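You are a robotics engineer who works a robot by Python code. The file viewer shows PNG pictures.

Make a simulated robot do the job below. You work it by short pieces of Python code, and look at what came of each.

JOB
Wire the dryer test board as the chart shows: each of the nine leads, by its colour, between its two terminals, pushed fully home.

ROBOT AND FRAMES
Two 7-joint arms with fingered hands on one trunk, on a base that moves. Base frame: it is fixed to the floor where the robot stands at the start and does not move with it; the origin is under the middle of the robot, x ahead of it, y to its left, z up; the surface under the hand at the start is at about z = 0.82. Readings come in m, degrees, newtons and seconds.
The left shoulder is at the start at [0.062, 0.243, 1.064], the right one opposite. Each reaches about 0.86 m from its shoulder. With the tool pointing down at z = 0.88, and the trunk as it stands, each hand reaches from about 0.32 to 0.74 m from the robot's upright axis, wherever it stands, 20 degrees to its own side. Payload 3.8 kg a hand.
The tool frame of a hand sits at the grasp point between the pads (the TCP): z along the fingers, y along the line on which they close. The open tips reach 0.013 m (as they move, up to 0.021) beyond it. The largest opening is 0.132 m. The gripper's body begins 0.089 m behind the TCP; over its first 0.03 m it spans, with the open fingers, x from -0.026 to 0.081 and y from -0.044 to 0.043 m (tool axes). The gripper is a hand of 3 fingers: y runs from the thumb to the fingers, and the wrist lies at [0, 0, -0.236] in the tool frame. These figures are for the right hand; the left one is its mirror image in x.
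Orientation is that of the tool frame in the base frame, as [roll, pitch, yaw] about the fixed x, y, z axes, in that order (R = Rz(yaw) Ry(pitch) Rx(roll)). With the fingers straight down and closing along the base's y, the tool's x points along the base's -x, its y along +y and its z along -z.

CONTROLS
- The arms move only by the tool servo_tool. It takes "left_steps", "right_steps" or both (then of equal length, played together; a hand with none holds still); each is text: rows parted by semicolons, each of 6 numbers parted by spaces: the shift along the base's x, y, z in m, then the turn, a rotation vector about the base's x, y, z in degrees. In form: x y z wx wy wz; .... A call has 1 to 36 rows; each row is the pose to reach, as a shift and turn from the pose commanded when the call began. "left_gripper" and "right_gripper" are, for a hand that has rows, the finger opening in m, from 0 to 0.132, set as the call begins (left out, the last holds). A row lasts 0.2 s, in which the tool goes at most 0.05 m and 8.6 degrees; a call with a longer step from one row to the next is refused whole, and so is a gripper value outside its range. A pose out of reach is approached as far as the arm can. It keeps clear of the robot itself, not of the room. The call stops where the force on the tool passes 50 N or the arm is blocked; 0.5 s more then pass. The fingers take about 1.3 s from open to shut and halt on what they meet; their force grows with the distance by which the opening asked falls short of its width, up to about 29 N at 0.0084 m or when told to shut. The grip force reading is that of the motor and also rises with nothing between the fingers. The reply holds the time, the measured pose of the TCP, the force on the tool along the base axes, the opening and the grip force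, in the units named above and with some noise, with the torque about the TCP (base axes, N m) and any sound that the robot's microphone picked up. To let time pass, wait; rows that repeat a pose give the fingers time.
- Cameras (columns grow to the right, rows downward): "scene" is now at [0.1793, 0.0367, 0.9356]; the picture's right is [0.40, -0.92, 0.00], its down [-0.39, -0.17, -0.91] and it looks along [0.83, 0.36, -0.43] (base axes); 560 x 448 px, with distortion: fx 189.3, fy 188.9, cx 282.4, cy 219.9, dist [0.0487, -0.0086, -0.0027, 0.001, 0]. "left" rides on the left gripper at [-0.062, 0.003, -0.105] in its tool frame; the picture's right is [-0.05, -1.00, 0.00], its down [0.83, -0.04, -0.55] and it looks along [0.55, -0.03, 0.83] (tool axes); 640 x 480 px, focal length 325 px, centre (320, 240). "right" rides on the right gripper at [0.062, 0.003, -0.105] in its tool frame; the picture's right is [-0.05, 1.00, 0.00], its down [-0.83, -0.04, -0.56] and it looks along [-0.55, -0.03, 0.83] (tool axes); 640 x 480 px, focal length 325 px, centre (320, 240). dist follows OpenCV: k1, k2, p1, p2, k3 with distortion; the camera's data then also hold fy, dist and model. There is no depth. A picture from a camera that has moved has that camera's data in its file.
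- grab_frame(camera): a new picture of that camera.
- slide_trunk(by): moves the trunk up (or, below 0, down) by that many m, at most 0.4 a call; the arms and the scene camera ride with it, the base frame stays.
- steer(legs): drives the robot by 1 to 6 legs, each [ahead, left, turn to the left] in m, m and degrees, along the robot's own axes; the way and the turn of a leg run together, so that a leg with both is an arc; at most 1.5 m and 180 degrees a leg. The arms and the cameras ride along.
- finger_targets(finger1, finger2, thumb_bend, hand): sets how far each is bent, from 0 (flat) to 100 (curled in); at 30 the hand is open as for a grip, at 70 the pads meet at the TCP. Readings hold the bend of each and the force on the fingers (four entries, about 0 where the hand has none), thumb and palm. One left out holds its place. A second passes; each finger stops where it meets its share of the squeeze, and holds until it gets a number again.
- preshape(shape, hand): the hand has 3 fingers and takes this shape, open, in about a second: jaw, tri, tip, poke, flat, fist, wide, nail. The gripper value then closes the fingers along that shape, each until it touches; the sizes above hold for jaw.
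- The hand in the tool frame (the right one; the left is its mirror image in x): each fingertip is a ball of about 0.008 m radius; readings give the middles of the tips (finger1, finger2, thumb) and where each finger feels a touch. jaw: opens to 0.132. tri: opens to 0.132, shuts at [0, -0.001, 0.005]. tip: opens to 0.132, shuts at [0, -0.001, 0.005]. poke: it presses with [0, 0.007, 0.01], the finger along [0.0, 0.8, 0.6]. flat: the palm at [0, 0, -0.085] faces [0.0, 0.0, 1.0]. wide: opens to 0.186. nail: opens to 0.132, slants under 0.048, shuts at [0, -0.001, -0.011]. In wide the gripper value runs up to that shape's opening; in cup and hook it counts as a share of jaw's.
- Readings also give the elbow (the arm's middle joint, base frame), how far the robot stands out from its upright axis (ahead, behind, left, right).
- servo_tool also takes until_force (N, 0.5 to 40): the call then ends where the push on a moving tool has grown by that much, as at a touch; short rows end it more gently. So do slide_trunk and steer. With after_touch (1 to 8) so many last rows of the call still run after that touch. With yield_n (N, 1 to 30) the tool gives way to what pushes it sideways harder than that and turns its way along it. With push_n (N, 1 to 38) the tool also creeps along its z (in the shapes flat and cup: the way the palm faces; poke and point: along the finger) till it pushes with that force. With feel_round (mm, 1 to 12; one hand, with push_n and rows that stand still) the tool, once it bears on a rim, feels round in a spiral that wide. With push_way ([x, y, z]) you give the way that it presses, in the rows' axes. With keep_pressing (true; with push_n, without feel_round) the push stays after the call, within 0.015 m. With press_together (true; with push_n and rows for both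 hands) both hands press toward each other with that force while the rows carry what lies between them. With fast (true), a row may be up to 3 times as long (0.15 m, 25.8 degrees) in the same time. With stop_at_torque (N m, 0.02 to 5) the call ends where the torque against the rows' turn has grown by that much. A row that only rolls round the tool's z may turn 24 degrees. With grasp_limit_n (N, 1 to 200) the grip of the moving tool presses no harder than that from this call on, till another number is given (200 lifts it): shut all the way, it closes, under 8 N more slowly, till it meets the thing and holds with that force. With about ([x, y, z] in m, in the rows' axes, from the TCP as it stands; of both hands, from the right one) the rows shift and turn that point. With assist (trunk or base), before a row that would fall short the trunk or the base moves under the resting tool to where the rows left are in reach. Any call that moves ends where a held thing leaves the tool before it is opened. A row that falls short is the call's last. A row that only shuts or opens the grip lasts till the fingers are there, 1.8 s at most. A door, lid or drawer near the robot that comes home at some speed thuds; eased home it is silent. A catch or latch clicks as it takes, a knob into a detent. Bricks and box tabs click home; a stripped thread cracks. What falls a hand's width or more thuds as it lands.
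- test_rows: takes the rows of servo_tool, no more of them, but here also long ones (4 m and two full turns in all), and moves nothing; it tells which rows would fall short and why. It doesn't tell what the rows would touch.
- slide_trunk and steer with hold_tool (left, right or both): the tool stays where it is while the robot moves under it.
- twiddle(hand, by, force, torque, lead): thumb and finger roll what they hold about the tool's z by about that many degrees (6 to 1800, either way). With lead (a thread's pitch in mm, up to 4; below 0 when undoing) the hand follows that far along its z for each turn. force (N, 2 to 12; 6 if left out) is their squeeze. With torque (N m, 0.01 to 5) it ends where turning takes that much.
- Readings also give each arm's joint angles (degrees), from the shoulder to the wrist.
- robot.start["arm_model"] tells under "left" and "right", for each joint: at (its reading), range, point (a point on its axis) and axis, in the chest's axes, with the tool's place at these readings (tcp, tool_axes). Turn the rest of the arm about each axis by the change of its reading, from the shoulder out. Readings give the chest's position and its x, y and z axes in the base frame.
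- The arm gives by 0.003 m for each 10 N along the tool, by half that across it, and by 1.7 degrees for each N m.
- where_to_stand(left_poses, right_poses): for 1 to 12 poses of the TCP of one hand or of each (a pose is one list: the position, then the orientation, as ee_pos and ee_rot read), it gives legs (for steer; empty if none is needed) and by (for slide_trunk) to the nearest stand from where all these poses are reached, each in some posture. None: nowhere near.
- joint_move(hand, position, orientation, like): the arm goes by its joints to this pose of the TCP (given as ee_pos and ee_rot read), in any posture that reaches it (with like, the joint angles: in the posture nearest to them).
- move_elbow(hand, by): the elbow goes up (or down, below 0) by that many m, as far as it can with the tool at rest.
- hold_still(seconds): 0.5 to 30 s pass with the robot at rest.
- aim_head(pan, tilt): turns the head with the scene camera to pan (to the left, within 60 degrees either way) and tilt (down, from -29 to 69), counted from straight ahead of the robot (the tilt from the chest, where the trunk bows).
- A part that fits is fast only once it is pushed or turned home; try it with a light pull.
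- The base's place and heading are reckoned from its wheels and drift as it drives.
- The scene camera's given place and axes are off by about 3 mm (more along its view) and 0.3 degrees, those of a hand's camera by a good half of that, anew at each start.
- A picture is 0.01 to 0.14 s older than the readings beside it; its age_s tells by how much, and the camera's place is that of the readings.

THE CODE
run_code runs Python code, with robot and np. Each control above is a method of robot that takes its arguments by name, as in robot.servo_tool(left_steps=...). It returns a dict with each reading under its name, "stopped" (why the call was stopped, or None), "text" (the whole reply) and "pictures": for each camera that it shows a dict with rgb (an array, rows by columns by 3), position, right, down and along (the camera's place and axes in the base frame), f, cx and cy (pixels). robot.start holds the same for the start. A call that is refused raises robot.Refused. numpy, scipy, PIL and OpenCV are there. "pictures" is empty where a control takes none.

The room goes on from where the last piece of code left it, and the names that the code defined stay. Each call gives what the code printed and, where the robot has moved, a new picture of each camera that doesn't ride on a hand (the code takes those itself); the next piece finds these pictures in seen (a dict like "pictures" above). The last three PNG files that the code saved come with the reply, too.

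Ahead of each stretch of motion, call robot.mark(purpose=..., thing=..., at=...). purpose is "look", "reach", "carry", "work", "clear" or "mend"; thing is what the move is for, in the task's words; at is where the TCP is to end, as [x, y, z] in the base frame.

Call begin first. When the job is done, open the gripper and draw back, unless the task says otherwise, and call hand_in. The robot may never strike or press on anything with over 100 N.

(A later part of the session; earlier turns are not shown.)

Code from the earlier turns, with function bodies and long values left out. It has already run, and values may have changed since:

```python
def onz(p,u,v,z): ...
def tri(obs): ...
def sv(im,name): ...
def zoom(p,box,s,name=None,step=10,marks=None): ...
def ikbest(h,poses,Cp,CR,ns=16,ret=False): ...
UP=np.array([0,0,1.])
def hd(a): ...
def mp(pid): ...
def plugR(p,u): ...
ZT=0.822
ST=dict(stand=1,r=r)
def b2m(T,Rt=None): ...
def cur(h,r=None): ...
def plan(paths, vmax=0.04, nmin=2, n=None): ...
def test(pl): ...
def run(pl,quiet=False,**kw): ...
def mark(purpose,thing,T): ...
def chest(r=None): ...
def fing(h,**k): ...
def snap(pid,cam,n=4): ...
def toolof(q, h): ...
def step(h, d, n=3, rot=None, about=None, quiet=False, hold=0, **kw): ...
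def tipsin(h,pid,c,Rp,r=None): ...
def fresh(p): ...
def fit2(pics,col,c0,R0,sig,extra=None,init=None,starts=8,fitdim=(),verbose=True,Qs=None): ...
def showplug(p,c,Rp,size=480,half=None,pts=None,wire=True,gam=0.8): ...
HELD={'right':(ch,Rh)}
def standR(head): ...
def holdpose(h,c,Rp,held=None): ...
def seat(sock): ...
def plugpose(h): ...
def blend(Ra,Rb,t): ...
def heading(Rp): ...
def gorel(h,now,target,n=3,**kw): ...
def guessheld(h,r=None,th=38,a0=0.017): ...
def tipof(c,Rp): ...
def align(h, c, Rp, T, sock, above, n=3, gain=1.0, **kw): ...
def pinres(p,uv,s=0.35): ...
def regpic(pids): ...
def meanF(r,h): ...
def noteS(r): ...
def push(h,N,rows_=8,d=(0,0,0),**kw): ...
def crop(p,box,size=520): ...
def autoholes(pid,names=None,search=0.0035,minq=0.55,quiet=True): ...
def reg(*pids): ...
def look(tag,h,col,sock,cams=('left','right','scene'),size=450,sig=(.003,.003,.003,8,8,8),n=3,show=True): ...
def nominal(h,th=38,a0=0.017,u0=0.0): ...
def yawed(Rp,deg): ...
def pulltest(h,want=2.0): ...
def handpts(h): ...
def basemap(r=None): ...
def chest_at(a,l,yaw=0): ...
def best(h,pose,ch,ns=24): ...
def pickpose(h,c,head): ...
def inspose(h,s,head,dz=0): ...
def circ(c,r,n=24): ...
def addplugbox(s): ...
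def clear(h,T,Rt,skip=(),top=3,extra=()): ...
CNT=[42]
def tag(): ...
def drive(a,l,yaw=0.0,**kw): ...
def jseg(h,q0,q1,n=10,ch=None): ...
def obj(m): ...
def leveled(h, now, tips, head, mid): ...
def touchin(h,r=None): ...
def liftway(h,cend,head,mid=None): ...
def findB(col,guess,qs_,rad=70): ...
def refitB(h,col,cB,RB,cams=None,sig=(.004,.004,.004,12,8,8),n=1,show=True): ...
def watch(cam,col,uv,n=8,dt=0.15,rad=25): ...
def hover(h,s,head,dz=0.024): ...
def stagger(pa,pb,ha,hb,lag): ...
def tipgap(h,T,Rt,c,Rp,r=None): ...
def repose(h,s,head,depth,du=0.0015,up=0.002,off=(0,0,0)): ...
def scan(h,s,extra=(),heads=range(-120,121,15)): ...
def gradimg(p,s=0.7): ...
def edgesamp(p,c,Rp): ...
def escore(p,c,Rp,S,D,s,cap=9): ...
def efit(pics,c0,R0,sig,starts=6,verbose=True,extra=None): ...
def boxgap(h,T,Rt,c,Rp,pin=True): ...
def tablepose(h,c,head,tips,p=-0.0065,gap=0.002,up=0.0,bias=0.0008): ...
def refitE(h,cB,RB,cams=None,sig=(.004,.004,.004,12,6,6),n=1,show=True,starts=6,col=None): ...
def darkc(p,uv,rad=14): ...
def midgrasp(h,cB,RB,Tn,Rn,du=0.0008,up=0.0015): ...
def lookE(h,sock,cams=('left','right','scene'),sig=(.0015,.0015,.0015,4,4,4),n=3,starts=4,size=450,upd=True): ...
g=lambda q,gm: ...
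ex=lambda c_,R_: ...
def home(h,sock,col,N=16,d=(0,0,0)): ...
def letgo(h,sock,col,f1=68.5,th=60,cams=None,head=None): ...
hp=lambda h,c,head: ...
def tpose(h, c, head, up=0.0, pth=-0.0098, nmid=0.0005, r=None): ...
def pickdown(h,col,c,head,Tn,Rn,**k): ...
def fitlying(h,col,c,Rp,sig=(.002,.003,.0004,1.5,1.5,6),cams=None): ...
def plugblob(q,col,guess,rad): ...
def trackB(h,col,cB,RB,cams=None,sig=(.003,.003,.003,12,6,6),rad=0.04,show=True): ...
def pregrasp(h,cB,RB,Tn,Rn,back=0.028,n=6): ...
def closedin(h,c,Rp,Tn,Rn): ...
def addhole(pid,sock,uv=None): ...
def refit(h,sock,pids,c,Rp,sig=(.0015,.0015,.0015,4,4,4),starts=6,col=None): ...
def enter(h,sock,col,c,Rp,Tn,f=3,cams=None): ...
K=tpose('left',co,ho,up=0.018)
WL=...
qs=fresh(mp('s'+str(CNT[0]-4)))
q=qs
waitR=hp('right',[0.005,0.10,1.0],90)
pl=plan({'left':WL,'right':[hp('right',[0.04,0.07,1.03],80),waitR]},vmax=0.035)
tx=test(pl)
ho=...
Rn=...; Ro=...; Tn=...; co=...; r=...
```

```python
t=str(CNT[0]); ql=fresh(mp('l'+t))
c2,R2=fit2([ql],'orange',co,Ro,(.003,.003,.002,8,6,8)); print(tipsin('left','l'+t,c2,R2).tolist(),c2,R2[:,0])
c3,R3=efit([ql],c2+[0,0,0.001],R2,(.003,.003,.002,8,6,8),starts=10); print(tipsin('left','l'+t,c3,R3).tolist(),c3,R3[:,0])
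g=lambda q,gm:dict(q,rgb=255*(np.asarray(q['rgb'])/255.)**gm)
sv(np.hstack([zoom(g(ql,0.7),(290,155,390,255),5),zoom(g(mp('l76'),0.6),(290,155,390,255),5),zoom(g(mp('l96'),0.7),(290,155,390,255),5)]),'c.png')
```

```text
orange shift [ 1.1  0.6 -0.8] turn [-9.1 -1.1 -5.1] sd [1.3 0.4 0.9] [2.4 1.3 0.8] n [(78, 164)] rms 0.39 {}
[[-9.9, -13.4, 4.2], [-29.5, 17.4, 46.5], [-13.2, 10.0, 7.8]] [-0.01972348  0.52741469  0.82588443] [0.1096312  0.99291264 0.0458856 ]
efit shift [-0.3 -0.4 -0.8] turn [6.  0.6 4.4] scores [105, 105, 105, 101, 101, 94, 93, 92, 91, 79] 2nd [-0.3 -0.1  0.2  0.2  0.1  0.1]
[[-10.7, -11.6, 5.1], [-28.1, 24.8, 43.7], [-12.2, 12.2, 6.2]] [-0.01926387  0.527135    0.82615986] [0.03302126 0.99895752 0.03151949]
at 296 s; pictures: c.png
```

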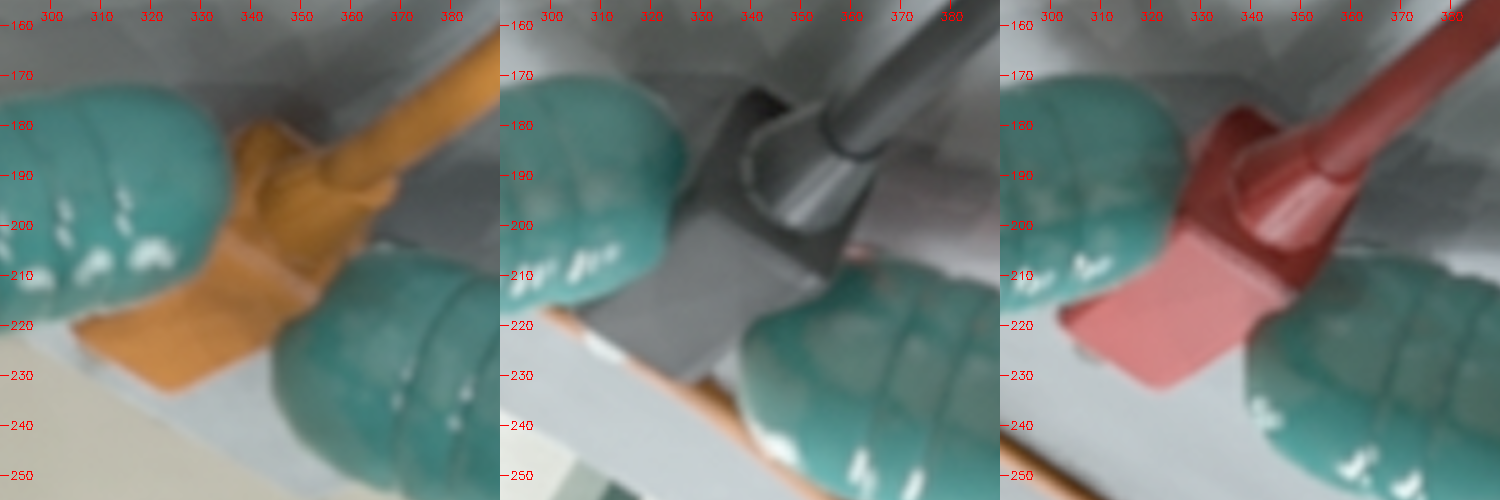

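```python
mark('mend','orange lead plug',cur('left')[0]+[-0.003,0.004,-0.001])
r=fing('left',finger1=66,thumb_bend=60)
co,Ro,Tn,Rn=fitlying('left','orange',np.r_[co[:2],ZT+0.0055],plugR(hd(89),UP))
```

```text
t 297.6 stopped: None {}
  left map [-0.016   0.5228  0.8356] z [ 0.08  0.58 -0.81] F [ 0.4  0.3 -0.6] gap 0.0207 grip 0.1 bend [66.0, 100.0, 61.0] ff [0.1, 0.1, 0.0, 0.0, 0.0, 0.1]
     tips [[-0.012, 0.0149, 0.0045], [0.0119, -0.0223, -0.0438], [-0.0001, -0.0185, -0.002]] q [112.3, 83.6, -96.4, 137.2, -106.5, 103.6, -72.6] {}
l115 no holes
efit shift [-0.5 -3.4  0.1] turn [-1.1 -1.5  3.5] scores [195, 195, 195, 194, 124] 2nd [ 0.1  0.  -0.   0.  -0.   0. ]
[[-3.8, -18.7, 3.5], [-24.8, 29.3, 42.7], [-9.3, 16.9, 3.8]] [-0.0158  0.5257  0.8276] 92.6
at 298 s; pictures: scene, c.png
```

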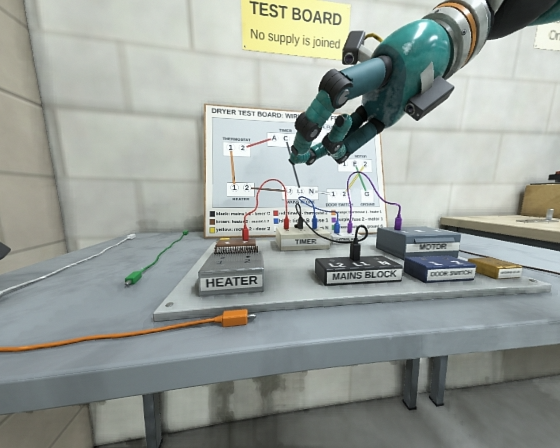

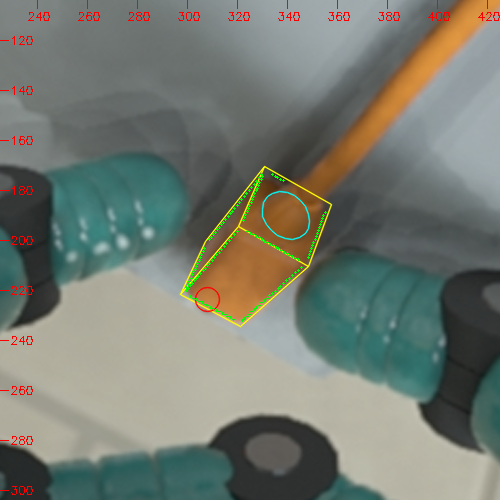

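```python
r=step('left',[0.0,0.003,-0.0011],2,hold=2,quiet=True); print(cur('left')[0].round(4),meanF(r,'left').round(1),r['left_finger forces'],r['left_fingertips'])
if meanF(r,'left')[2]<3.5:
    r=fing('left',finger1=82,thumb_bend=62.5)
    co,Ro,Tn,Rn=fitlying('left','orange',co,Ro,sig=(.002,.003,.001,8,4,8),cams=('left',)); HELD['left']=(Rn.T@(co-Tn),Rn.T@Ro); print(touchin('left'))
```

```text
[-0.0144  0.5262  0.8349] [ 0.3 -0.3  1.8] [2.5, 0.0, 0.1, 0.1, 0.0, 0.0] [[-0.0115, 0.0142, 0.0064], [0.0119, -0.0223, -0.0438], [-0.0001, -0.0185, -0.002]]
t 300.0 stopped: None {}
  left map [-0.0151  0.5254  0.8347] z [ 0.08  0.58 -0.81] F [ 0.9 -0.5  2.4] gap 0.0099 grip 9.4 bend [72.0, 100.0, 61.0] ff [10.4, 0.0, 0.0, 0.0, 8.2, 0.0]
     tips [[-0.0122, 0.0059, 0.0018], [0.0119, -0.0223, -0.0438], [-0.0005, -0.0158, -0.0039]] q [112.1, 84.3, -96.5, 137.4, -107.1, 103.4, -72.9] {'left_touch': [[-0.0097, 0.0025, 0.0036], None, [-0.0054, -0.0098, 0.002]]}
l116 no holes
efit shift [ 0.  -0.1  0.3] turn [ 0.   0.3 -1. ] scores [147, 146, 144, 135, 134] 2nd [ 0.1  0.  -0.1  0.  -0.   0. ]
[[-5.5, -11.4, 2.3], [-22.8, 28.4, 42.0], [-7.4, 13.7, 5.4]] [-0.0157  0.5257  0.8279] 91.5
[[-3.8, -7.4, 0.9], None, [-5.7, 5.6, 0.2]]
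at 300 s; pictures: scene, c.png
```

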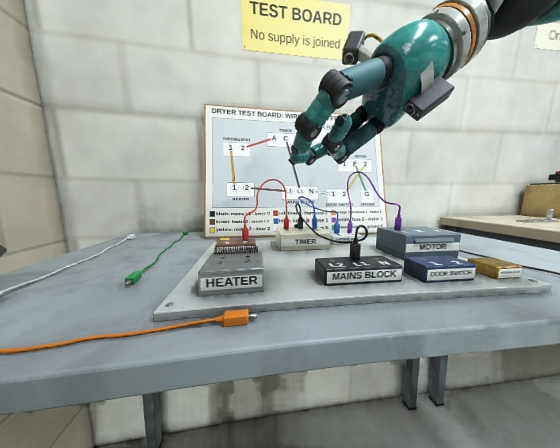

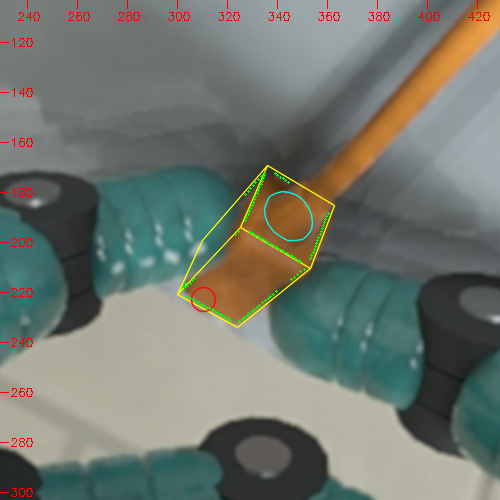

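```python
c0,R0=plugpose('left'); R1=standR(-90)
W=[holdpose('left',c0+[0,-0.002,0.018],R0),holdpose('left',[-0.012,0.475,0.915],blend(R0,R1,.15)),holdpose('left',[-0.004,0.37,1.03],blend(R0,R1,.5)),holdpose('left',[0.003,0.28,1.15],blend(R0,R1,.85)),holdpose('left',[0.005,0.245,1.265],R1)]
pl=plan({'left':W},vmax=0.027); print(len(pl['left']),test(pl))
for p in pl['left'][::3]:
    Q,ok,marg,el=ikbest('left',[p],*chest(),ns=50,ret=True); m=ok&(Q[:,5]>0)&(Q[:,2]<0); print(p[0].round(2),el[m].max(0)[1].round(3) if m.any() else None)
```

```text
22 every row is in reach
left fingertips at the last pose, as now bent (base frame): [[0.379, 0.497, 1.27], [0.336, 0.532, 1.287], [0.355, 0.498, 1.271]]
[-0.02  0.52  0.84] 0.646
[-0.01  0.49  0.9 ] 0.657
[-0.01  0.44  0.96] 0.666
[-0.    0.39  1.02] 0.668
[-0.    0.34  1.08] 0.669
[0.   0.29 1.14] 0.668
[0.   0.27 1.21] 0.656
[0.01 0.25 1.26] 0.643
at 300 s; pictures: scene
```

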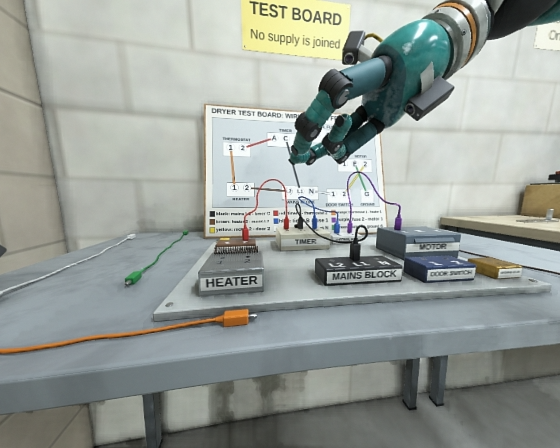

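```python
mark('carry','orange lead',W[-1][0])
r=run(pl); print(b2m(np.array(r['left_elbow'])),r['stands out'])
mark('reach','hanging plug of the orange lead',[0.01,0.2,1.0])
r=fing('right',finger1=65,thumb_bend=58)
r=robot.hold_still(seconds=1.5); ST['r']=r
cB,RB,Tn,Rn=trackB('right','orange',np.array([0.012,0.2,1.0]),standR(95),sig=(.003,.003,.003,25,8,8),rad=0.04)
```

```text
t 304.9 stopped: None {"left joints allow a turn about the tool's z of": [110.0, -270.0]}
  >> left joints allow a turn about the tool's z of: [110.0, -270.0]
  left map [0.0053 0.2525 1.263 ] z [ 0.08 -0.82 -0.57] F [-0.5  0.9 -0.5] gap 0.0095 grip 7.9 bend [71.0, 100.0, 61.0] ff [7.8, 0.1, 0.0, 0.0, 7.7, 0.0]
     tips [[-0.013, 0.0069, 0.0021], [0.0119, -0.0223, -0.0438], [-0.0003, -0.0124, -0.0062]] q [137.6, 87.3, -59.9, 102.8, -33.8, 71.0, -86.5] {'left_touch': [[-0.0093, 0.0019, 0.0015], None, [-0.0044, -0.0091, -0.0008]]}
   off target mm [-0.  -0.  -1.4] deg 0.27
[-0.15012105  0.645336    1.2193    ] [0.459, 0.28, 0.552, 0.581]
t 305.8 stopped: None {}
  right map [0.0064 0.0955 1.001 ] z [ 0.15  0.78 -0.61] F [-1.   0.  -0.1] gap 0.0263 grip 0.0 bend [65.0, 100.0, 59.0] ff [0.1, 0.0, 0.1, 0.0, 0.1, 0.0]
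     tips [[0.0118, 0.0158, 0.0049], [-0.0121, -0.0214, -0.0427], [-0.0002, -0.023, -0.0009]] q [120.2, 94.2, -82.0, 135.1, -56.0, 33.4, -89.7] {}
r117 holes [('h2', 0.69), ('h1', 0.77), ('s1', 0.74)] shift mm [ 0.7 -0.8]
s117 holes [('h2', 0.69), ('h1', 0.7)] shift mm [-1.8 -1.2]
 blob [0.0073 0.2115 1.005 ] [array([0.1 , 0.08]), array([-0.04, -0.05])]
orange shift [ 3.  -0.  -1.1] turn [-9.2  4.6 -0.7] sd [0.1 0.1 0.1] [0.8 0.8 0.3] n [(138, 149), (73, 112)] rms 0.37 {}
efit shift [-0.3 -0.1  0.9] turn [1.9 5.5 0.8] scores [320, 292, 292, 292] 2nd [ 0.5  0.2 -1.2 -0.  -3.  -0.2]
 c [0.0073 0.2117 1.0023] head 102.2 axis [-0.034  0.172 -0.984] tips [[-19.4, -4.7, 112.7], [-46.7, -61.3, 129.5], [-24.2, -42.5, 97.4]]
at 308 s; pictures: scene, c.png
```

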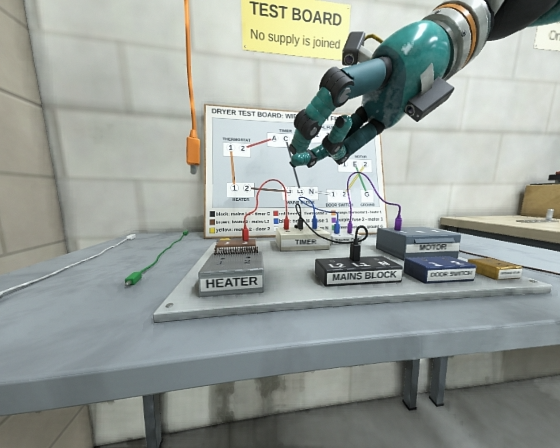

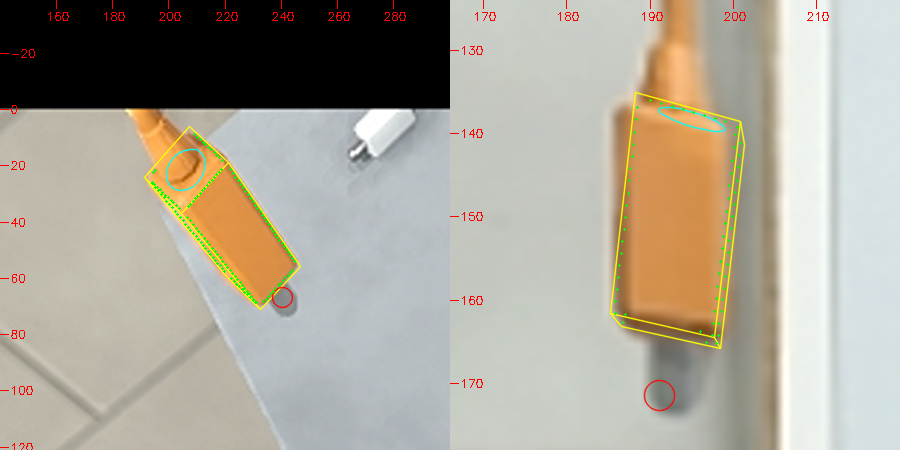

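```python
def trackB(h,col,cB,RB,cams=None,sig=(.003,.003,.003,12,6,6),rad=0.04,show=True,n=1):
    t=tag(); cams=cams or (h,'scene')
    for c_ in cams: snap(c_[0]+t,c_,n)
    qs_=reg(*[c_[0]+t for c_ in cams]); ob=[(q,*b) for q in qs_ for b in [plugblob(q,col,cB,rad)] if b is not None] if rad else []
    if len(ob)>=2: cB,e=tri(ob); cB=cB+RB[:,0]*0.002; print(' blob',cB.round(4),e)
    c,Rp=fit2(qs_,col,cB,RB,sig,starts=5); Tn,Rn=toolof(qs_[0],h)
    print(' c',c.round(4),'head',round(heading(Rp),1),'axis',Rp[:,0].round(3),'tips',tipsin(h,h[0]+t,c,Rp).tolist(),'closed',closedin(h,c,Rp,Tn,Rn).tolist())
    if show: sv(np.hstack([showplug(q,c,Rp,450,half=80 if c_==h else None) for q,c_ in zip(qs_,cams)]),'c.png')
    return c,Rp,Tn,Rn
RB=plugR([-0.01,0.07,-1],-hd(100))
r=pregrasp('right',cB,RB,Tn,Rn,0.028); print(r['stopped'])
cB,RB,Tn,Rn=trackB('right','orange',cB,RB)
```

```text
move mm [ 6.7 83.4  0.1] turn [ 4.1  0.3 10.2]
None
r118 no holes
s118 holes [('h2', 0.64), ('h1', 0.66)] shift mm [-1.8 -1.3]
 blob [0.0075 0.2063 1.002 ] [array([-1.53, -1.51]), array([0.71, 0.67])]
orange shift [ 2.4  0.1 -0.5] turn [-1.1 -2.9 -0.3] sd [0.2 0.1 0.1] [0.7 0.6 0.3] n [(134, 227), (60, 109)] rms 0.49 {}
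 c [0.0075 0.207  0.9997] head 101.1 axis [-0.006  0.019 -1.   ] tips [[-3.6, 20.0, 27.7], [-25.3, -31.6, 60.8], [-11.0, -19.9, 21.4]] closed [[-8.0, 13.0, 26.7], [-8.2, -11.1, 26.5]]
at 309 s; pictures: scene, c.png
```

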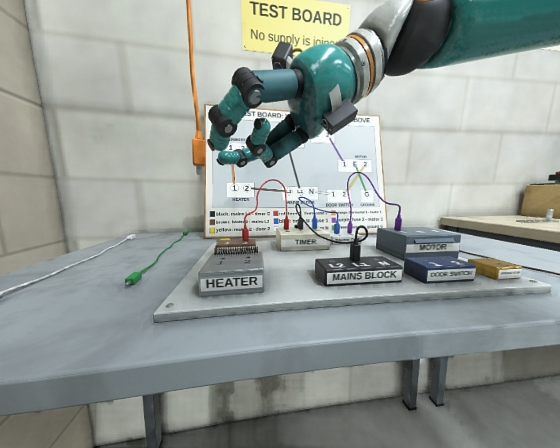

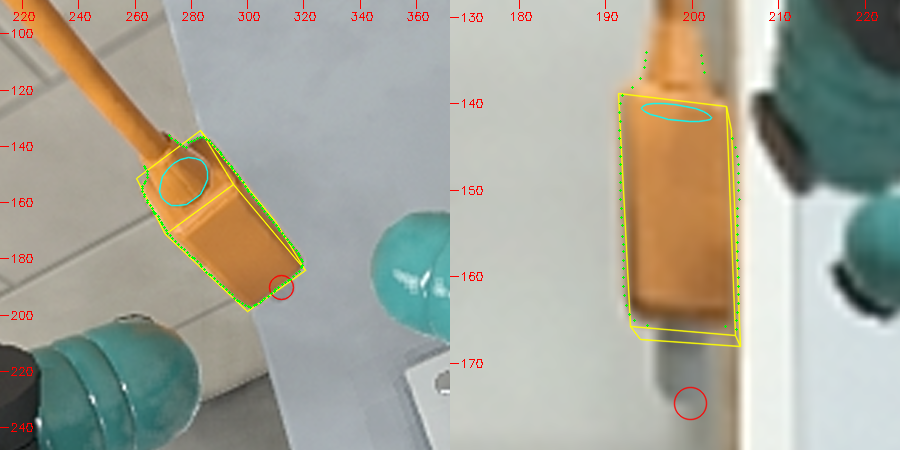

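```python
RB=plugR([-0.006,0.04,-1],-hd(101)); cB=np.array([0.0075,0.2085,1.0003])
r=midgrasp('right',cB,RB,Tn,Rn,du=-0.0008,up=0.0015)
cB,RB,Tn,Rn=trackB('right','orange',cB,RB,sig=(.001,.004,.004,8,4,4),rad=0)
```

```text
move [-4.1 25.6  0.9] [-1.7 -0.2  1.1]
r119 no holes
s119 holes [('h2', 0.62), ('h1', 0.57)] shift mm [-1.2 -0.5]
orange shift [0.1 0.2 4.2] turn [-2.4 -0.3 -0.8] sd [0.4 0.1 0.2] [0.8 0.6 0.3] n [(124, 236), (26, 55)] rms 0.55 {}
 c [0.0085 0.2045 1.0001] head 103.4 axis [-0.018  0.032 -0.999] tips [[-2.5, 21.0, -1.0], [-25.3, -31.3, 30.1], [-9.4, -18.8, -8.4]] closed [[-6.8, 14.0, -2.3], [-6.9, -10.1, -3.0]]
at 310 s; pictures: scene, c.png
```

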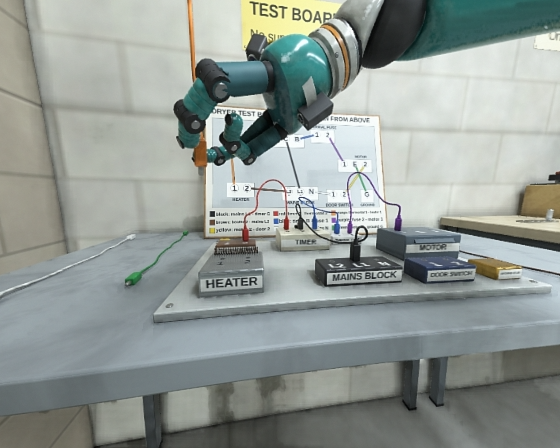

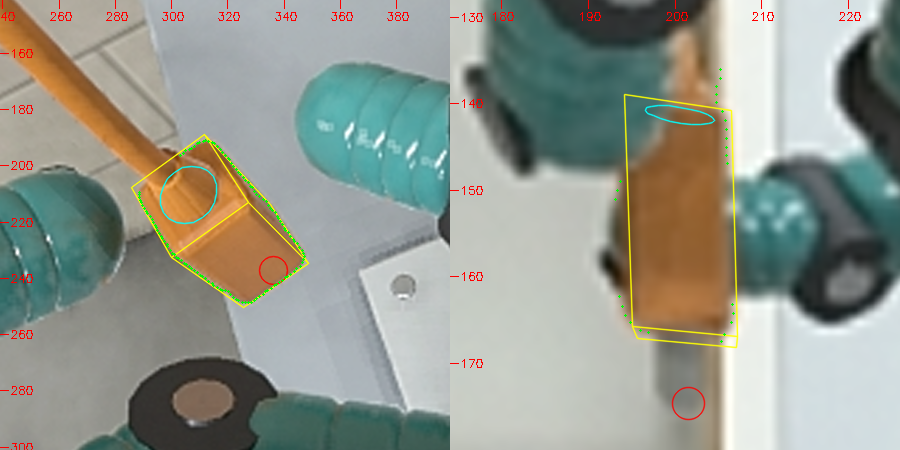

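```python
r=robot.hold_still(seconds=1.5); ST['r']=r
cB,RB,Tn,Rn=trackB('right','orange',cB,RB,sig=(.001,.004,.004,8,4,4),rad=0)
```

```text
r120 no holes
s120 holes [('h2', 0.62), ('h1', 0.56)] shift mm [-1.2 -0.4]
orange shift [-0.1  0.3  0.7] turn [-0.2  0.2  0.3] sd [0.4 0.1 0.2] [0.8 0.5 0.3] n [(125, 226), (30, 50)] rms 0.58 {}
 c [0.009  0.2038 1.0001] head 103.6 axis [-0.014  0.036 -0.999] tips [[-2.3, 20.8, -1.5], [-25.4, -31.5, 29.4], [-9.4, -18.9, -9.1]] closed [[-6.6, 13.8, -2.8], [-6.8, -10.2, -3.6]]
at 312 s; pictures: scene, c.png
```

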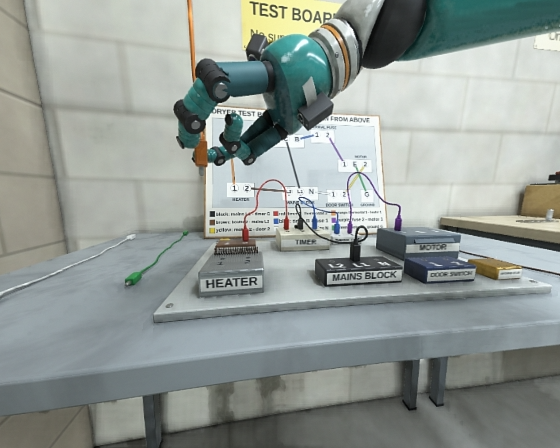

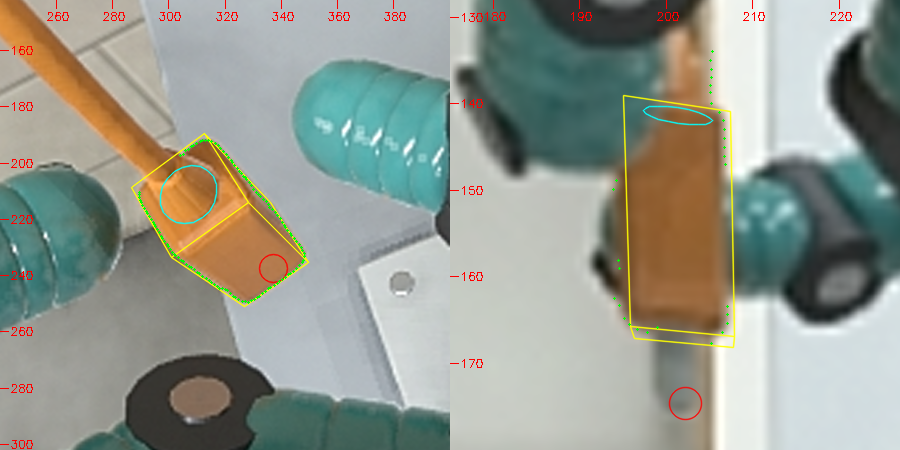

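```python
r=step('right',RB@np.array([-0.0008,-0.001,0.003]),2,quiet=True)
r=fing('right',finger1=81,thumb_bend=64)
cB,RB,Tn,Rn=refitE('right',cB,RB,cams=('right','scene'),sig=(.0015,.003,.003,12,8,10),n=3,starts=6,col='orange')
HELD['right']=(Rn.T@(cB-Tn),Rn.T@RB); print(touchin('right'))
for hr in(5,15,25,35):
    P_=holdpose('right',seat('h1'),standR(hr)); print(hr,clear('right',*P_,top=3),best('right',P_,chest(),40))
```

```text
t 313.5 stopped: None {}
  right map [0.0099 0.2011 1.0031] z [-0.01  0.82 -0.57] F [ 0.5  0.3 -0.2] gap 0.0051 grip 17.4 bend [74.0, 100.0, 64.0] ff [17.6, 0.0, 0.0, 0.0, 17.3, 0.0]
     tips [[0.0123, 0.0033, -0.0026], [-0.0121, -0.0214, -0.0427], [-0.0003, -0.0141, -0.0007]] q [122.7, 72.8, -82.8, 125.1, -55.5, 30.4, -91.1] {'right_touch': [[0.0092, 0.0009, -0.0006], None, [0.0033, -0.0098, -0.001]]}
r121 no holes
s121 holes [('h2', 0.62), ('h1', 0.57)] shift mm [-1.2 -0.4]
orange shift [-0.8 -0.5  1. ] turn [ 6.3 -4.1 14. ] sd [0.4 0.1 0.2] [1.8 0.7 0.9] n [(72, 124), (24, 31)] rms 0.4 {}
efit shift [-0.8  0.3  0.2] turn [ 1.  -1.7  0.7] scores [214, 203, 202, 202, 201, 197] 2nd [-0.1  0.3  0.4 -0.3  1.  -0.7]
 c [0.009  0.2025 1.0017] head 95.5 axis [ 0.251 -0.019 -0.968] tips [[-8.8, 11.2, -0.9], [-28.9, -20.6, 36.5], [-9.7, -10.3, -2.0]]
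[[-7.1, 7.3, -1.9], None, [-9.7, -4.7, -2.1]]
5 [('heater/f2m', 2), ('coil/f1', 6), ('board/f2m', 35)] (11, [137, 29, -110, 132, -142, 90, 88], 1.19)
15 [('heater/f2m', 0), ('coil/f1', 4), ('board/f2m', 35)] (7, [135, 36, -111, 136, -152, 83, 81], 1.19)
25 [('heater/f2m', 0), ('coil/f1', 3), ('board/f2m', 35)] (3, [113, 48, -93, 139, -161, 80, 53], 1.09)
35 [('heater/f2m', 0), ('coil/f1', 1), ('board/f2m', 35)] (5, [78, 46, -57, 138, -158, 76, 12], 0.93)
at 314 s; pictures: scene, c.png
```

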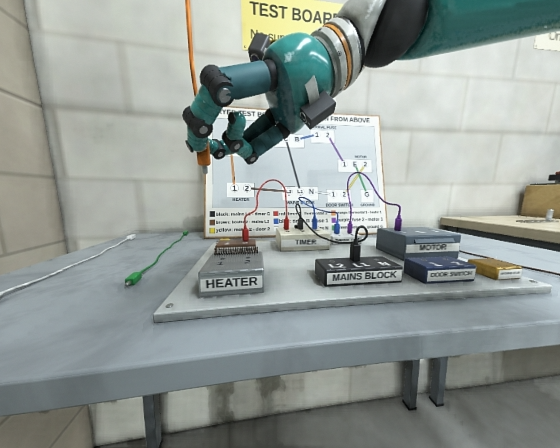

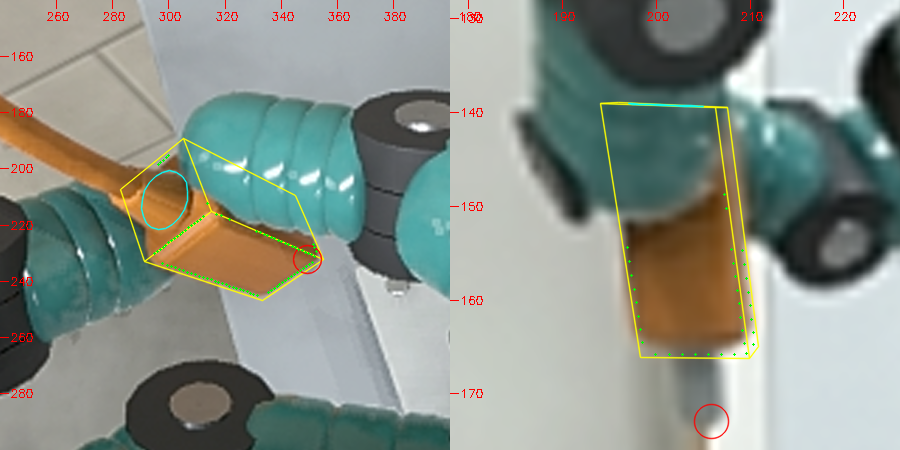

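```python
r=fing('right',finger1=79,thumb_bend=66)
cB,RB,Tn,Rn=refitE('right',cB,RB,cams=('right','scene'),sig=(.0015,.003,.003,12,8,12),n=3,starts=6,col='orange')
HELD['right']=(Rn.T@(cB-Tn),Rn.T@RB); print(touchin('right'))
for hr in(5,15,25,35):
    P_=holdpose('right',seat('h1'),standR(hr)); print(hr,clear('right',*P_,top=3),best('right',P_,chest(),40))
```

```text
t 314.4 stopped: None {}
  right map [0.0099 0.2011 1.0031] z [-0.01  0.82 -0.57] F [ 0.5  0.  -0.4] gap 0.0052 grip 18.1 bend [72.0, 100.0, 67.0] ff [18.2, 0.0, 0.1, 0.1, 18.3, 0.0]
     tips [[0.0121, 0.007, -0.0002], [-0.0121, -0.0214, -0.0427], [0.0001, -0.01, -0.0002]] q [122.7, 72.8, -82.8, 125.1, -55.5, 30.4, -91.1] {'right_touch': [[0.0092, 0.0041, -0.0007], None, [0.0027, -0.0065, 0.0001]]}
r122 no holes
s122 holes [('h2', 0.62), ('h1', 0.56)] shift mm [-1.2 -0.4]
orange shift [ 3.7  3.1 -0.1] turn [-2.7  2.2 -2. ] sd [0.4 0.2 0.2] [1.8 0.8 0.8] n [(65, 172), (27, 31)] rms 0.43 {}
efit shift [-0.6  0.   0.2] turn [ 4.3 -2.1  2.4] scores [210, 194, 166, 150, 149, 149] 2nd [-0.1  0.4  0.4 -1.3  1.1 -1. ]
 c [0.0128 0.2027 0.9995] head 93.9 axis [ 0.258 -0.018 -0.966] tips [[-8.3, 10.6, -2.1], [-32.2, -22.5, 37.0], [-10.5, -10.0, -1.2]]
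[[-8.5, 6.6, -1.1], None, [-10.0, -5.7, -1.7]]
5 [('heater/f2m', 5), ('coil/f1', 8), ('board/f2m', 38)] (11, [139, 29, -111, 133, -142, 88, 88], 1.2)
15 [('heater/f2m', 3), ('coil/f1', 6), ('board/f2m', 38)] (7, [130, 39, -106, 137, -154, 84, 74], 1.16)
25 [('heater/f2m', 3), ('coil/f1', 5), ('board/f2m', 38)] (3, [109, 49, -88, 139, -160, 79, 48], 1.07)
35 [('heater/f2m', 3), ('coil/f1', 4), ('board/f2m', 38)] None
at 314 s; pictures: scene, c.png
```

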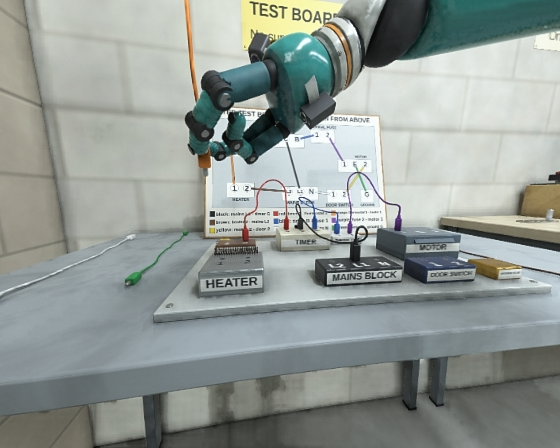

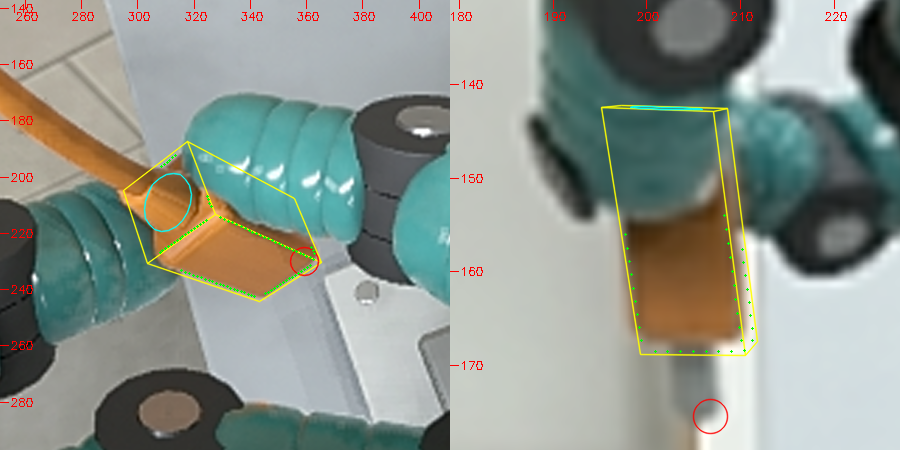

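```python
mark('mend','hanging plug of the orange lead',cur('right')[0]+[0,0,-0.003])
r=fing('right',finger1=66,thumb_bend=59)
r=step('right',[0.0005,-0.0003,-0.003],2,hold=2,quiet=True)
cB,RB,Tn,Rn=trackB('right','orange',np.array([0.009,0.204,1.0005]),plugR([-0.014,0.036,-1],-hd(103)),sig=(.001,.004,.004,8,4,4),rad=0)
```

```text
t 315.5 stopped: None {}
  right map [0.0099 0.2011 1.0031] z [-0.01  0.82 -0.57] F [ 0.1 -0.3 -0.9] gap 0.0231 grip 0.0 bend [65.0, 100.0, 60.0] ff [0.0, 0.0, 0.0, 0.0, 0.0, 0.0]
     tips [[0.0119, 0.015, 0.0053], [-0.0121, -0.0214, -0.0427], [-0.0008, -0.0196, -0.0013]] q [122.7, 72.8, -82.8, 125.1, -55.5, 30.4, -91.1] {}
r123 no holes
s123 holes [('h2', 0.61), ('h1', 0.56)] shift mm [-1.2 -0.4]
orange shift [-0.6 -0.8 -0.8] turn [-1.5 -0.1  0. ] sd [0.3 0.1 0.2] [0.8 0.6 0.3] n [(127, 222), (28, 28)] rms 0.52 {}
 c [0.0081 0.2046 1.0012] head 104.5 axis [-0.013  0.034 -0.999] tips [[-0.8, 19.6, 0.6], [-23.7, -32.7, 31.4], [-6.5, -17.0, -4.7]] closed [[-5.1, 13.2, -0.1], [-5.2, -10.9, -1.3]]
at 316 s; pictures: scene, c.png
```

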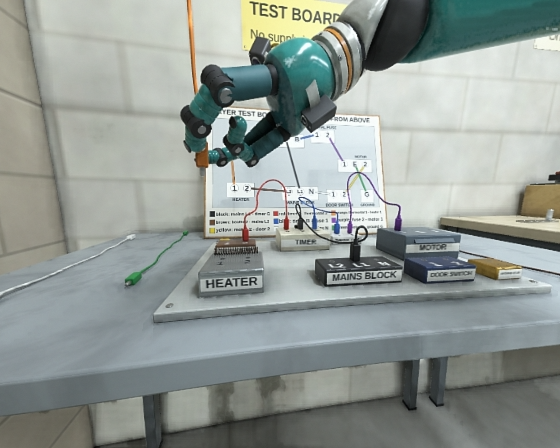

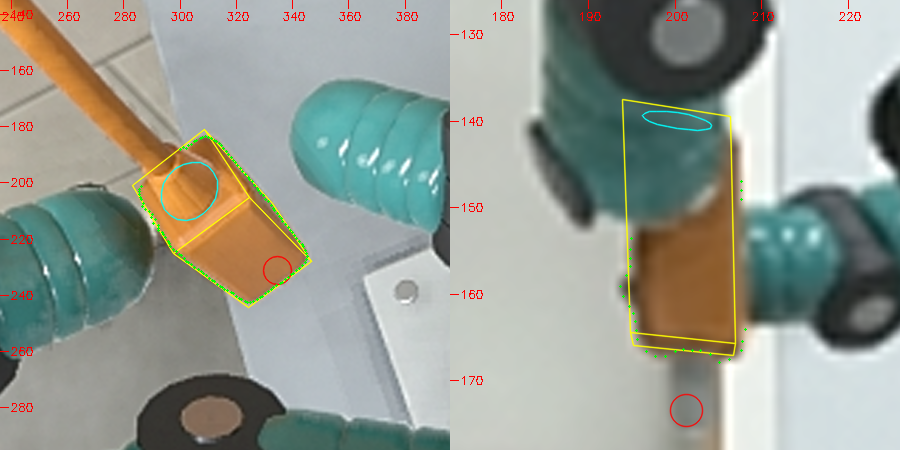

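```python
r=fing('right',finger1=80,thumb_bend=64.5)
cB,RB,Tn,Rn=refitE('right',cB,RB,cams=('right','scene'),sig=(.0015,.003,.003,12,8,10),n=3,starts=6,col='orange')
HELD['right']=(Rn.T@(cB-Tn),Rn.T@RB); print(touchin('right'))
for hr in(-5,5,15,25):
    P_=holdpose('right',seat('h1'),standR(hr)); print(hr,clear('right',*P_,top=3),best('right',P_,chest(),40))
```

```text
t 317.5 stopped: None {}
  right map [0.0092 0.2018 1.001 ] z [-0.01  0.82 -0.57] F [-0.5  0.2  1. ] gap 0.0021 grip 15.7 bend [76.0, 100.0, 64.0] ff [16.4, 0.1, 0.0, 0.1, 15.6, 0.0]
     tips [[0.0119, -0.0012, -0.003], [-0.0121, -0.0214, -0.0427], [0.0006, -0.0129, -0.0025]] q [122.3, 72.8, -83.0, 125.2, -55.8, 30.2, -91.1] {'right_touch': [[0.0103, -0.0018, -0.0024], None, [0.0015, -0.0116, -0.0018]]}
r124 no holes
s124 holes [('h2', 0.62), ('h1', 0.58)] shift mm [-1.1 -0.3]
orange shift [-3.  -1.4  2.7] turn [ 7.8 -6.2 19.5] sd [0.3 0.1 0.2] [1.9 0.7 1. ] n [(75, 115), (24, 25)] rms 0.44 {}
efit shift [-0.2  0.1  0.3] turn [-0.6  0.5 -0.3] scores [219, 208, 199, 157, 153, 148] 2nd [ 0.2  0.1  0.5  1.3  0.7 -0.1]
 c [0.0075 0.2013 1.0043] head 96.5 axis [ 0.327 -0.002 -0.945] tips [[-5.8, 7.9, -3.6], [-26.0, -19.4, 33.9], [-6.3, -8.4, -2.7]]
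[[-4.9, 6.3, -3.6], None, [-5.7, -6.9, -3.3]]
-5 [('heater/f1m', -3), ('coil/f1', 6), ('board/f2m', 29)] (16, [140, 23, -110, 127, -133, 92, 100], 1.2)
5 [('heater/f2m', -3), ('coil/f1', 3), ('board/f2m', 29)] (11, [137, 30, -111, 133, -144, 88, 92], 1.19)
15 [('heater/f2m', -6), ('coil/f1', 1), ('board/f2m', 29)] (7, [131, 38, -109, 136, -155, 83, 82], 1.17)
25 [('heater/f2m', -6), ('coil/f1', 0), ('board/f2m', 29)] (2, [106, 49, -87, 138, -162, 79, 51], 1.06)
at 318 s; pictures: scene, c.png
```

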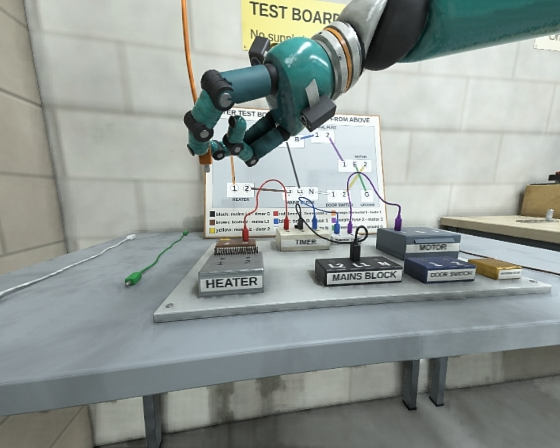

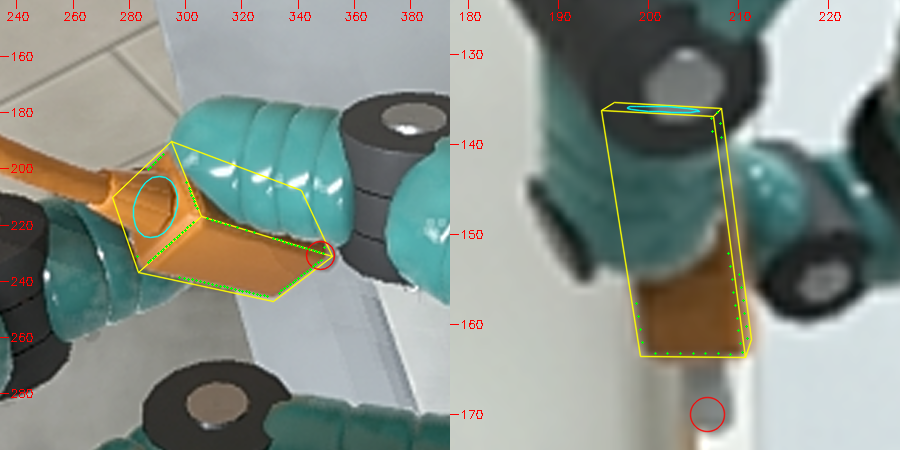

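```python
r=fing('right',finger1=66,thumb_bend=59)
r=step('right',-hd(103)*0.003+[0,0,0.001],2,hold=2,quiet=True)
cB,RB,Tn,Rn=trackB('right','orange',np.array([0.0085,0.204,1.0008]),plugR([-0.014,0.036,-1],-hd(103)),sig=(.001,.004,.004,8,4,4),rad=0)
```

```text
t 318.5 stopped: None {}
  right map [0.0092 0.2018 1.001 ] z [-0.01  0.82 -0.57] F [0.5 0.3 0.2] gap 0.0238 grip 0.0 bend [65.0, 100.0, 60.0] ff [0.0, 0.0, 0.0, 0.1, 0.1, 0.1]
     tips [[0.0124, 0.0156, 0.006], [-0.0121, -0.0214, -0.0427], [-0.0001, -0.0211, -0.0016]] q [122.3, 72.8, -83.0, 125.2, -55.8, 30.2, -91.1] {}
r125 no holes
s125 holes [('h2', 0.6), ('h1', 0.57)] shift mm [-1.3 -0.4]
orange shift [1.5 0.1 0.4] turn [-0.1 -1.3  0.6] sd [0.4 0.1 0.3] [0.8 0.7 0.4] n [(126, 224), (22, 27)] rms 0.6 {}
 c [0.0087 0.2037 0.9993] head 103.1 axis [ 0.001  0.016 -1.   ] tips [[-3.6, 20.2, 2.4], [-26.3, -31.5, 35.6], [-9.7, -16.8, -1.4]] closed [[-7.9, 13.4, 2.7], [-8.3, -10.7, 2.1]]
at 319 s; pictures: scene, c.png
```

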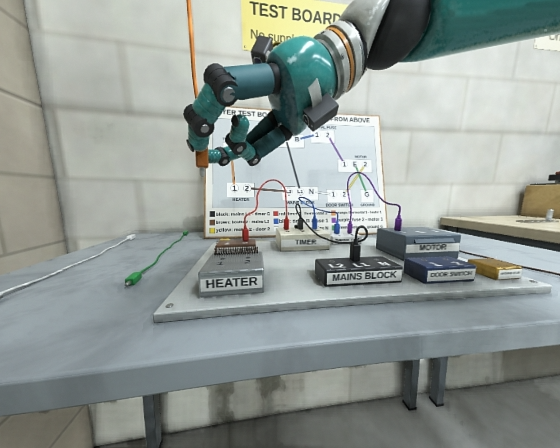

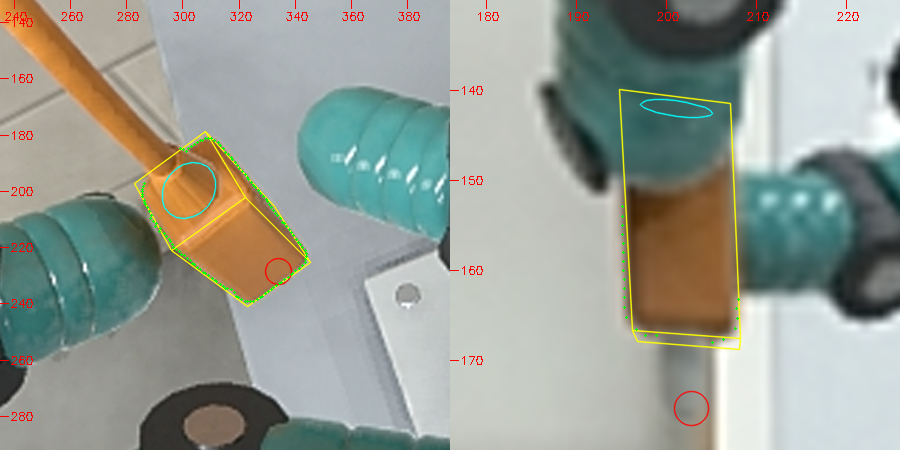

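```python
r=fing('right',finger1=80,thumb_bend=64.5)
cB,RB,Tn,Rn=refitE('right',cB,RB,cams=('right','scene'),sig=(.0015,.003,.003,12,8,10),n=3,starts=6,col='orange')
HELD['right']=(Rn.T@(cB-Tn),Rn.T@RB); print(touchin('right'))
for hr in(-5,5,15,25):
    P_=holdpose('right',seat('h1'),standR(hr)); print(hr,clear('right',*P_,top=3),best('right',P_,chest(),40))
```

```text
t 320.5 stopped: None {}
  right map [0.0107 0.1973 1.0022] z [-0.01  0.82 -0.57] F [-0.4 -0.3  0.7] gap 0.008 grip 15.7 bend [72.0, 100.0, 64.0] ff [15.8, 0.1, 0.0, 0.0, 15.8, 0.1]
     tips [[0.0123, 0.0052, 0.001], [-0.0121, -0.0214, -0.0427], [0.0005, -0.0152, -0.0008]] q [122.1, 73.3, -82.6, 125.3, -55.4, 30.5, -91.6] {'right_touch': [[0.0094, 0.0007, 0.0001], None, [0.0023, -0.0105, -0.0008]]}
r126 no holes
s126 holes [('h2', 0.61), ('h1', 0.57)] shift mm [-1.2 -0.3]
orange shift [-0.2  0.3  0.2] turn [6.1 0.6 7.6] sd [0.4 0.1 0.2] [1.8 0.6 0.8] n [(65, 149), (28, 30)] rms 0.43 {}
efit shift [-0.1 -0.  -0.1] turn [ 5.4 -2.6  4. ] scores [206, 200, 198, 197, 195, 159] 2nd [ 0.1  0.2 -0.  -1.8  0.2 -1.5]
 c [0.009  0.2036 0.9996] head 91.3 axis [ 0.201  0.009 -0.98 ] tips [[-7.0, 12.6, -0.3], [-29.8, -18.2, 41.4], [-10.9, -10.6, 2.2]]
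[[-7.9, 7.4, 0.8], None, [-9.6, -5.7, 2.5]]
-5 [('heater/f1m', 7), ('coil/f1', 12), ('board/f2m', 38)] (15, [140, 25, -108, 129, -132, 91, 89], 1.2)
5 [('heater/f2m', 6), ('coil/f1', 9), ('board/f2m', 38)] (9, [135, 33, -107, 134, -143, 88, 79], 1.18)
15 [('heater/f2m', 4), ('coil/f1', 7), ('board/f2m', 38)] (6, [124, 42, -100, 138, -153, 85, 63], 1.14)
25 [('heater/f2m', 3), ('coil/f1', 6), ('board/f2m', 38)] (4, [96, 48, -74, 139, -158, 82, 30], 1.01)
at 321 s; pictures: scene, c.png
```

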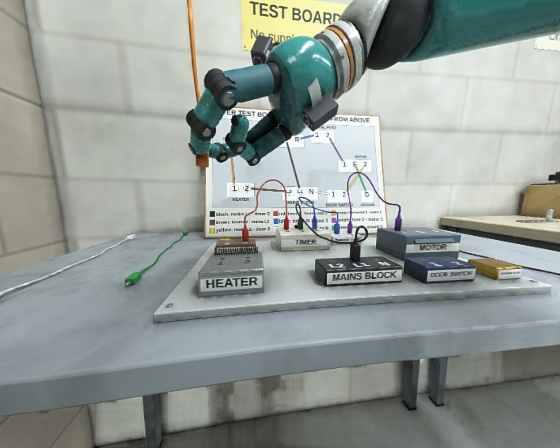

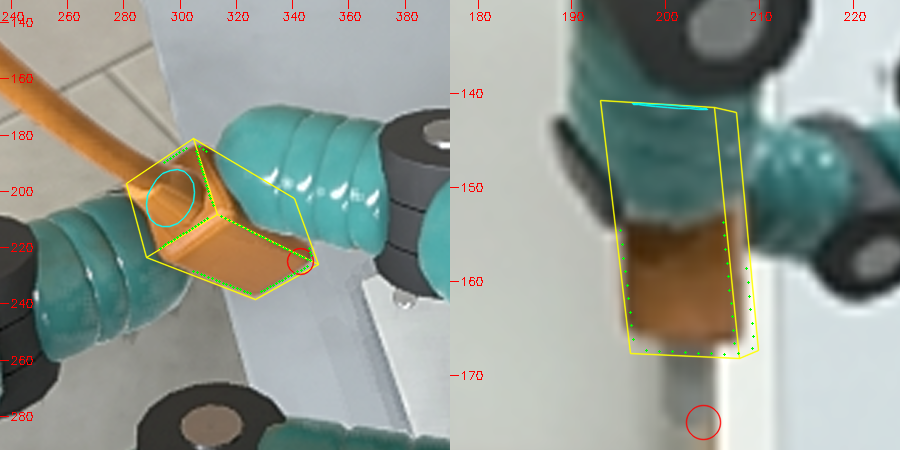

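```python
t=str(CNT[0]); cB,RB=fit2([fresh(mp('r'+t)),fresh(mp('s'+t))],'orange',np.array([0.0087,0.2037,1.0003]),plugR([0.1,0.016,-1],-hd(99)),(.001,.003,.003,10,6,8)); HELD['right']=(Rn.T@(cB-Tn),Rn.T@RB)
PR=hover('right','h1',0,0.016); PL=holdpose('left',[0.17,0.29,1.04],standR(-92))
WR=[holdpose('right',[0.07,0.2,0.985],standR(60)),holdpose('right',[0.075,0.2,0.95],standR(20)),PR]
pl=plan({'right':WR,'left':[PL]},vmax=0.028); tx=test(pl); print(len(pl['left']),tx); print([clear('right',*p,top=1)[0] for p in pl['right']][-5:])
Q,ok,marg,el=ikbest('left',[PL],*chest(),ns=50,ret=True); m=ok&(Q[:,5]>0)&(Q[:,2]<0); print(el[m].max(0))
```

```text
orange shift [0.7 0.2 0.2] turn [2.3 1.7 1.9] sd [0.3 0.1 0.2] [1.8 0.6 0.7] n [(66, 159), (28, 30)] rms 0.43 {}
15 every row is in reach
left fingertips at the last pose, as now bent (base frame): [[0.54, 0.559, 1.046], [0.497, 0.596, 1.063], [0.516, 0.563, 1.048]]
right fingertips at the last pose, as now bent (base frame): [[0.433, 0.44, 0.911], [0.392, 0.472, 0.934], [0.43, 0.463, 0.913]]
[('coil/f1m', 74), ('coil/f1', 63), ('coil/f1', 47), ('coil/f1', 35), ('coil/f1', 30)]
[-0.06857652  0.63884307  1.11516343]
at 321 s; pictures: scene
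```

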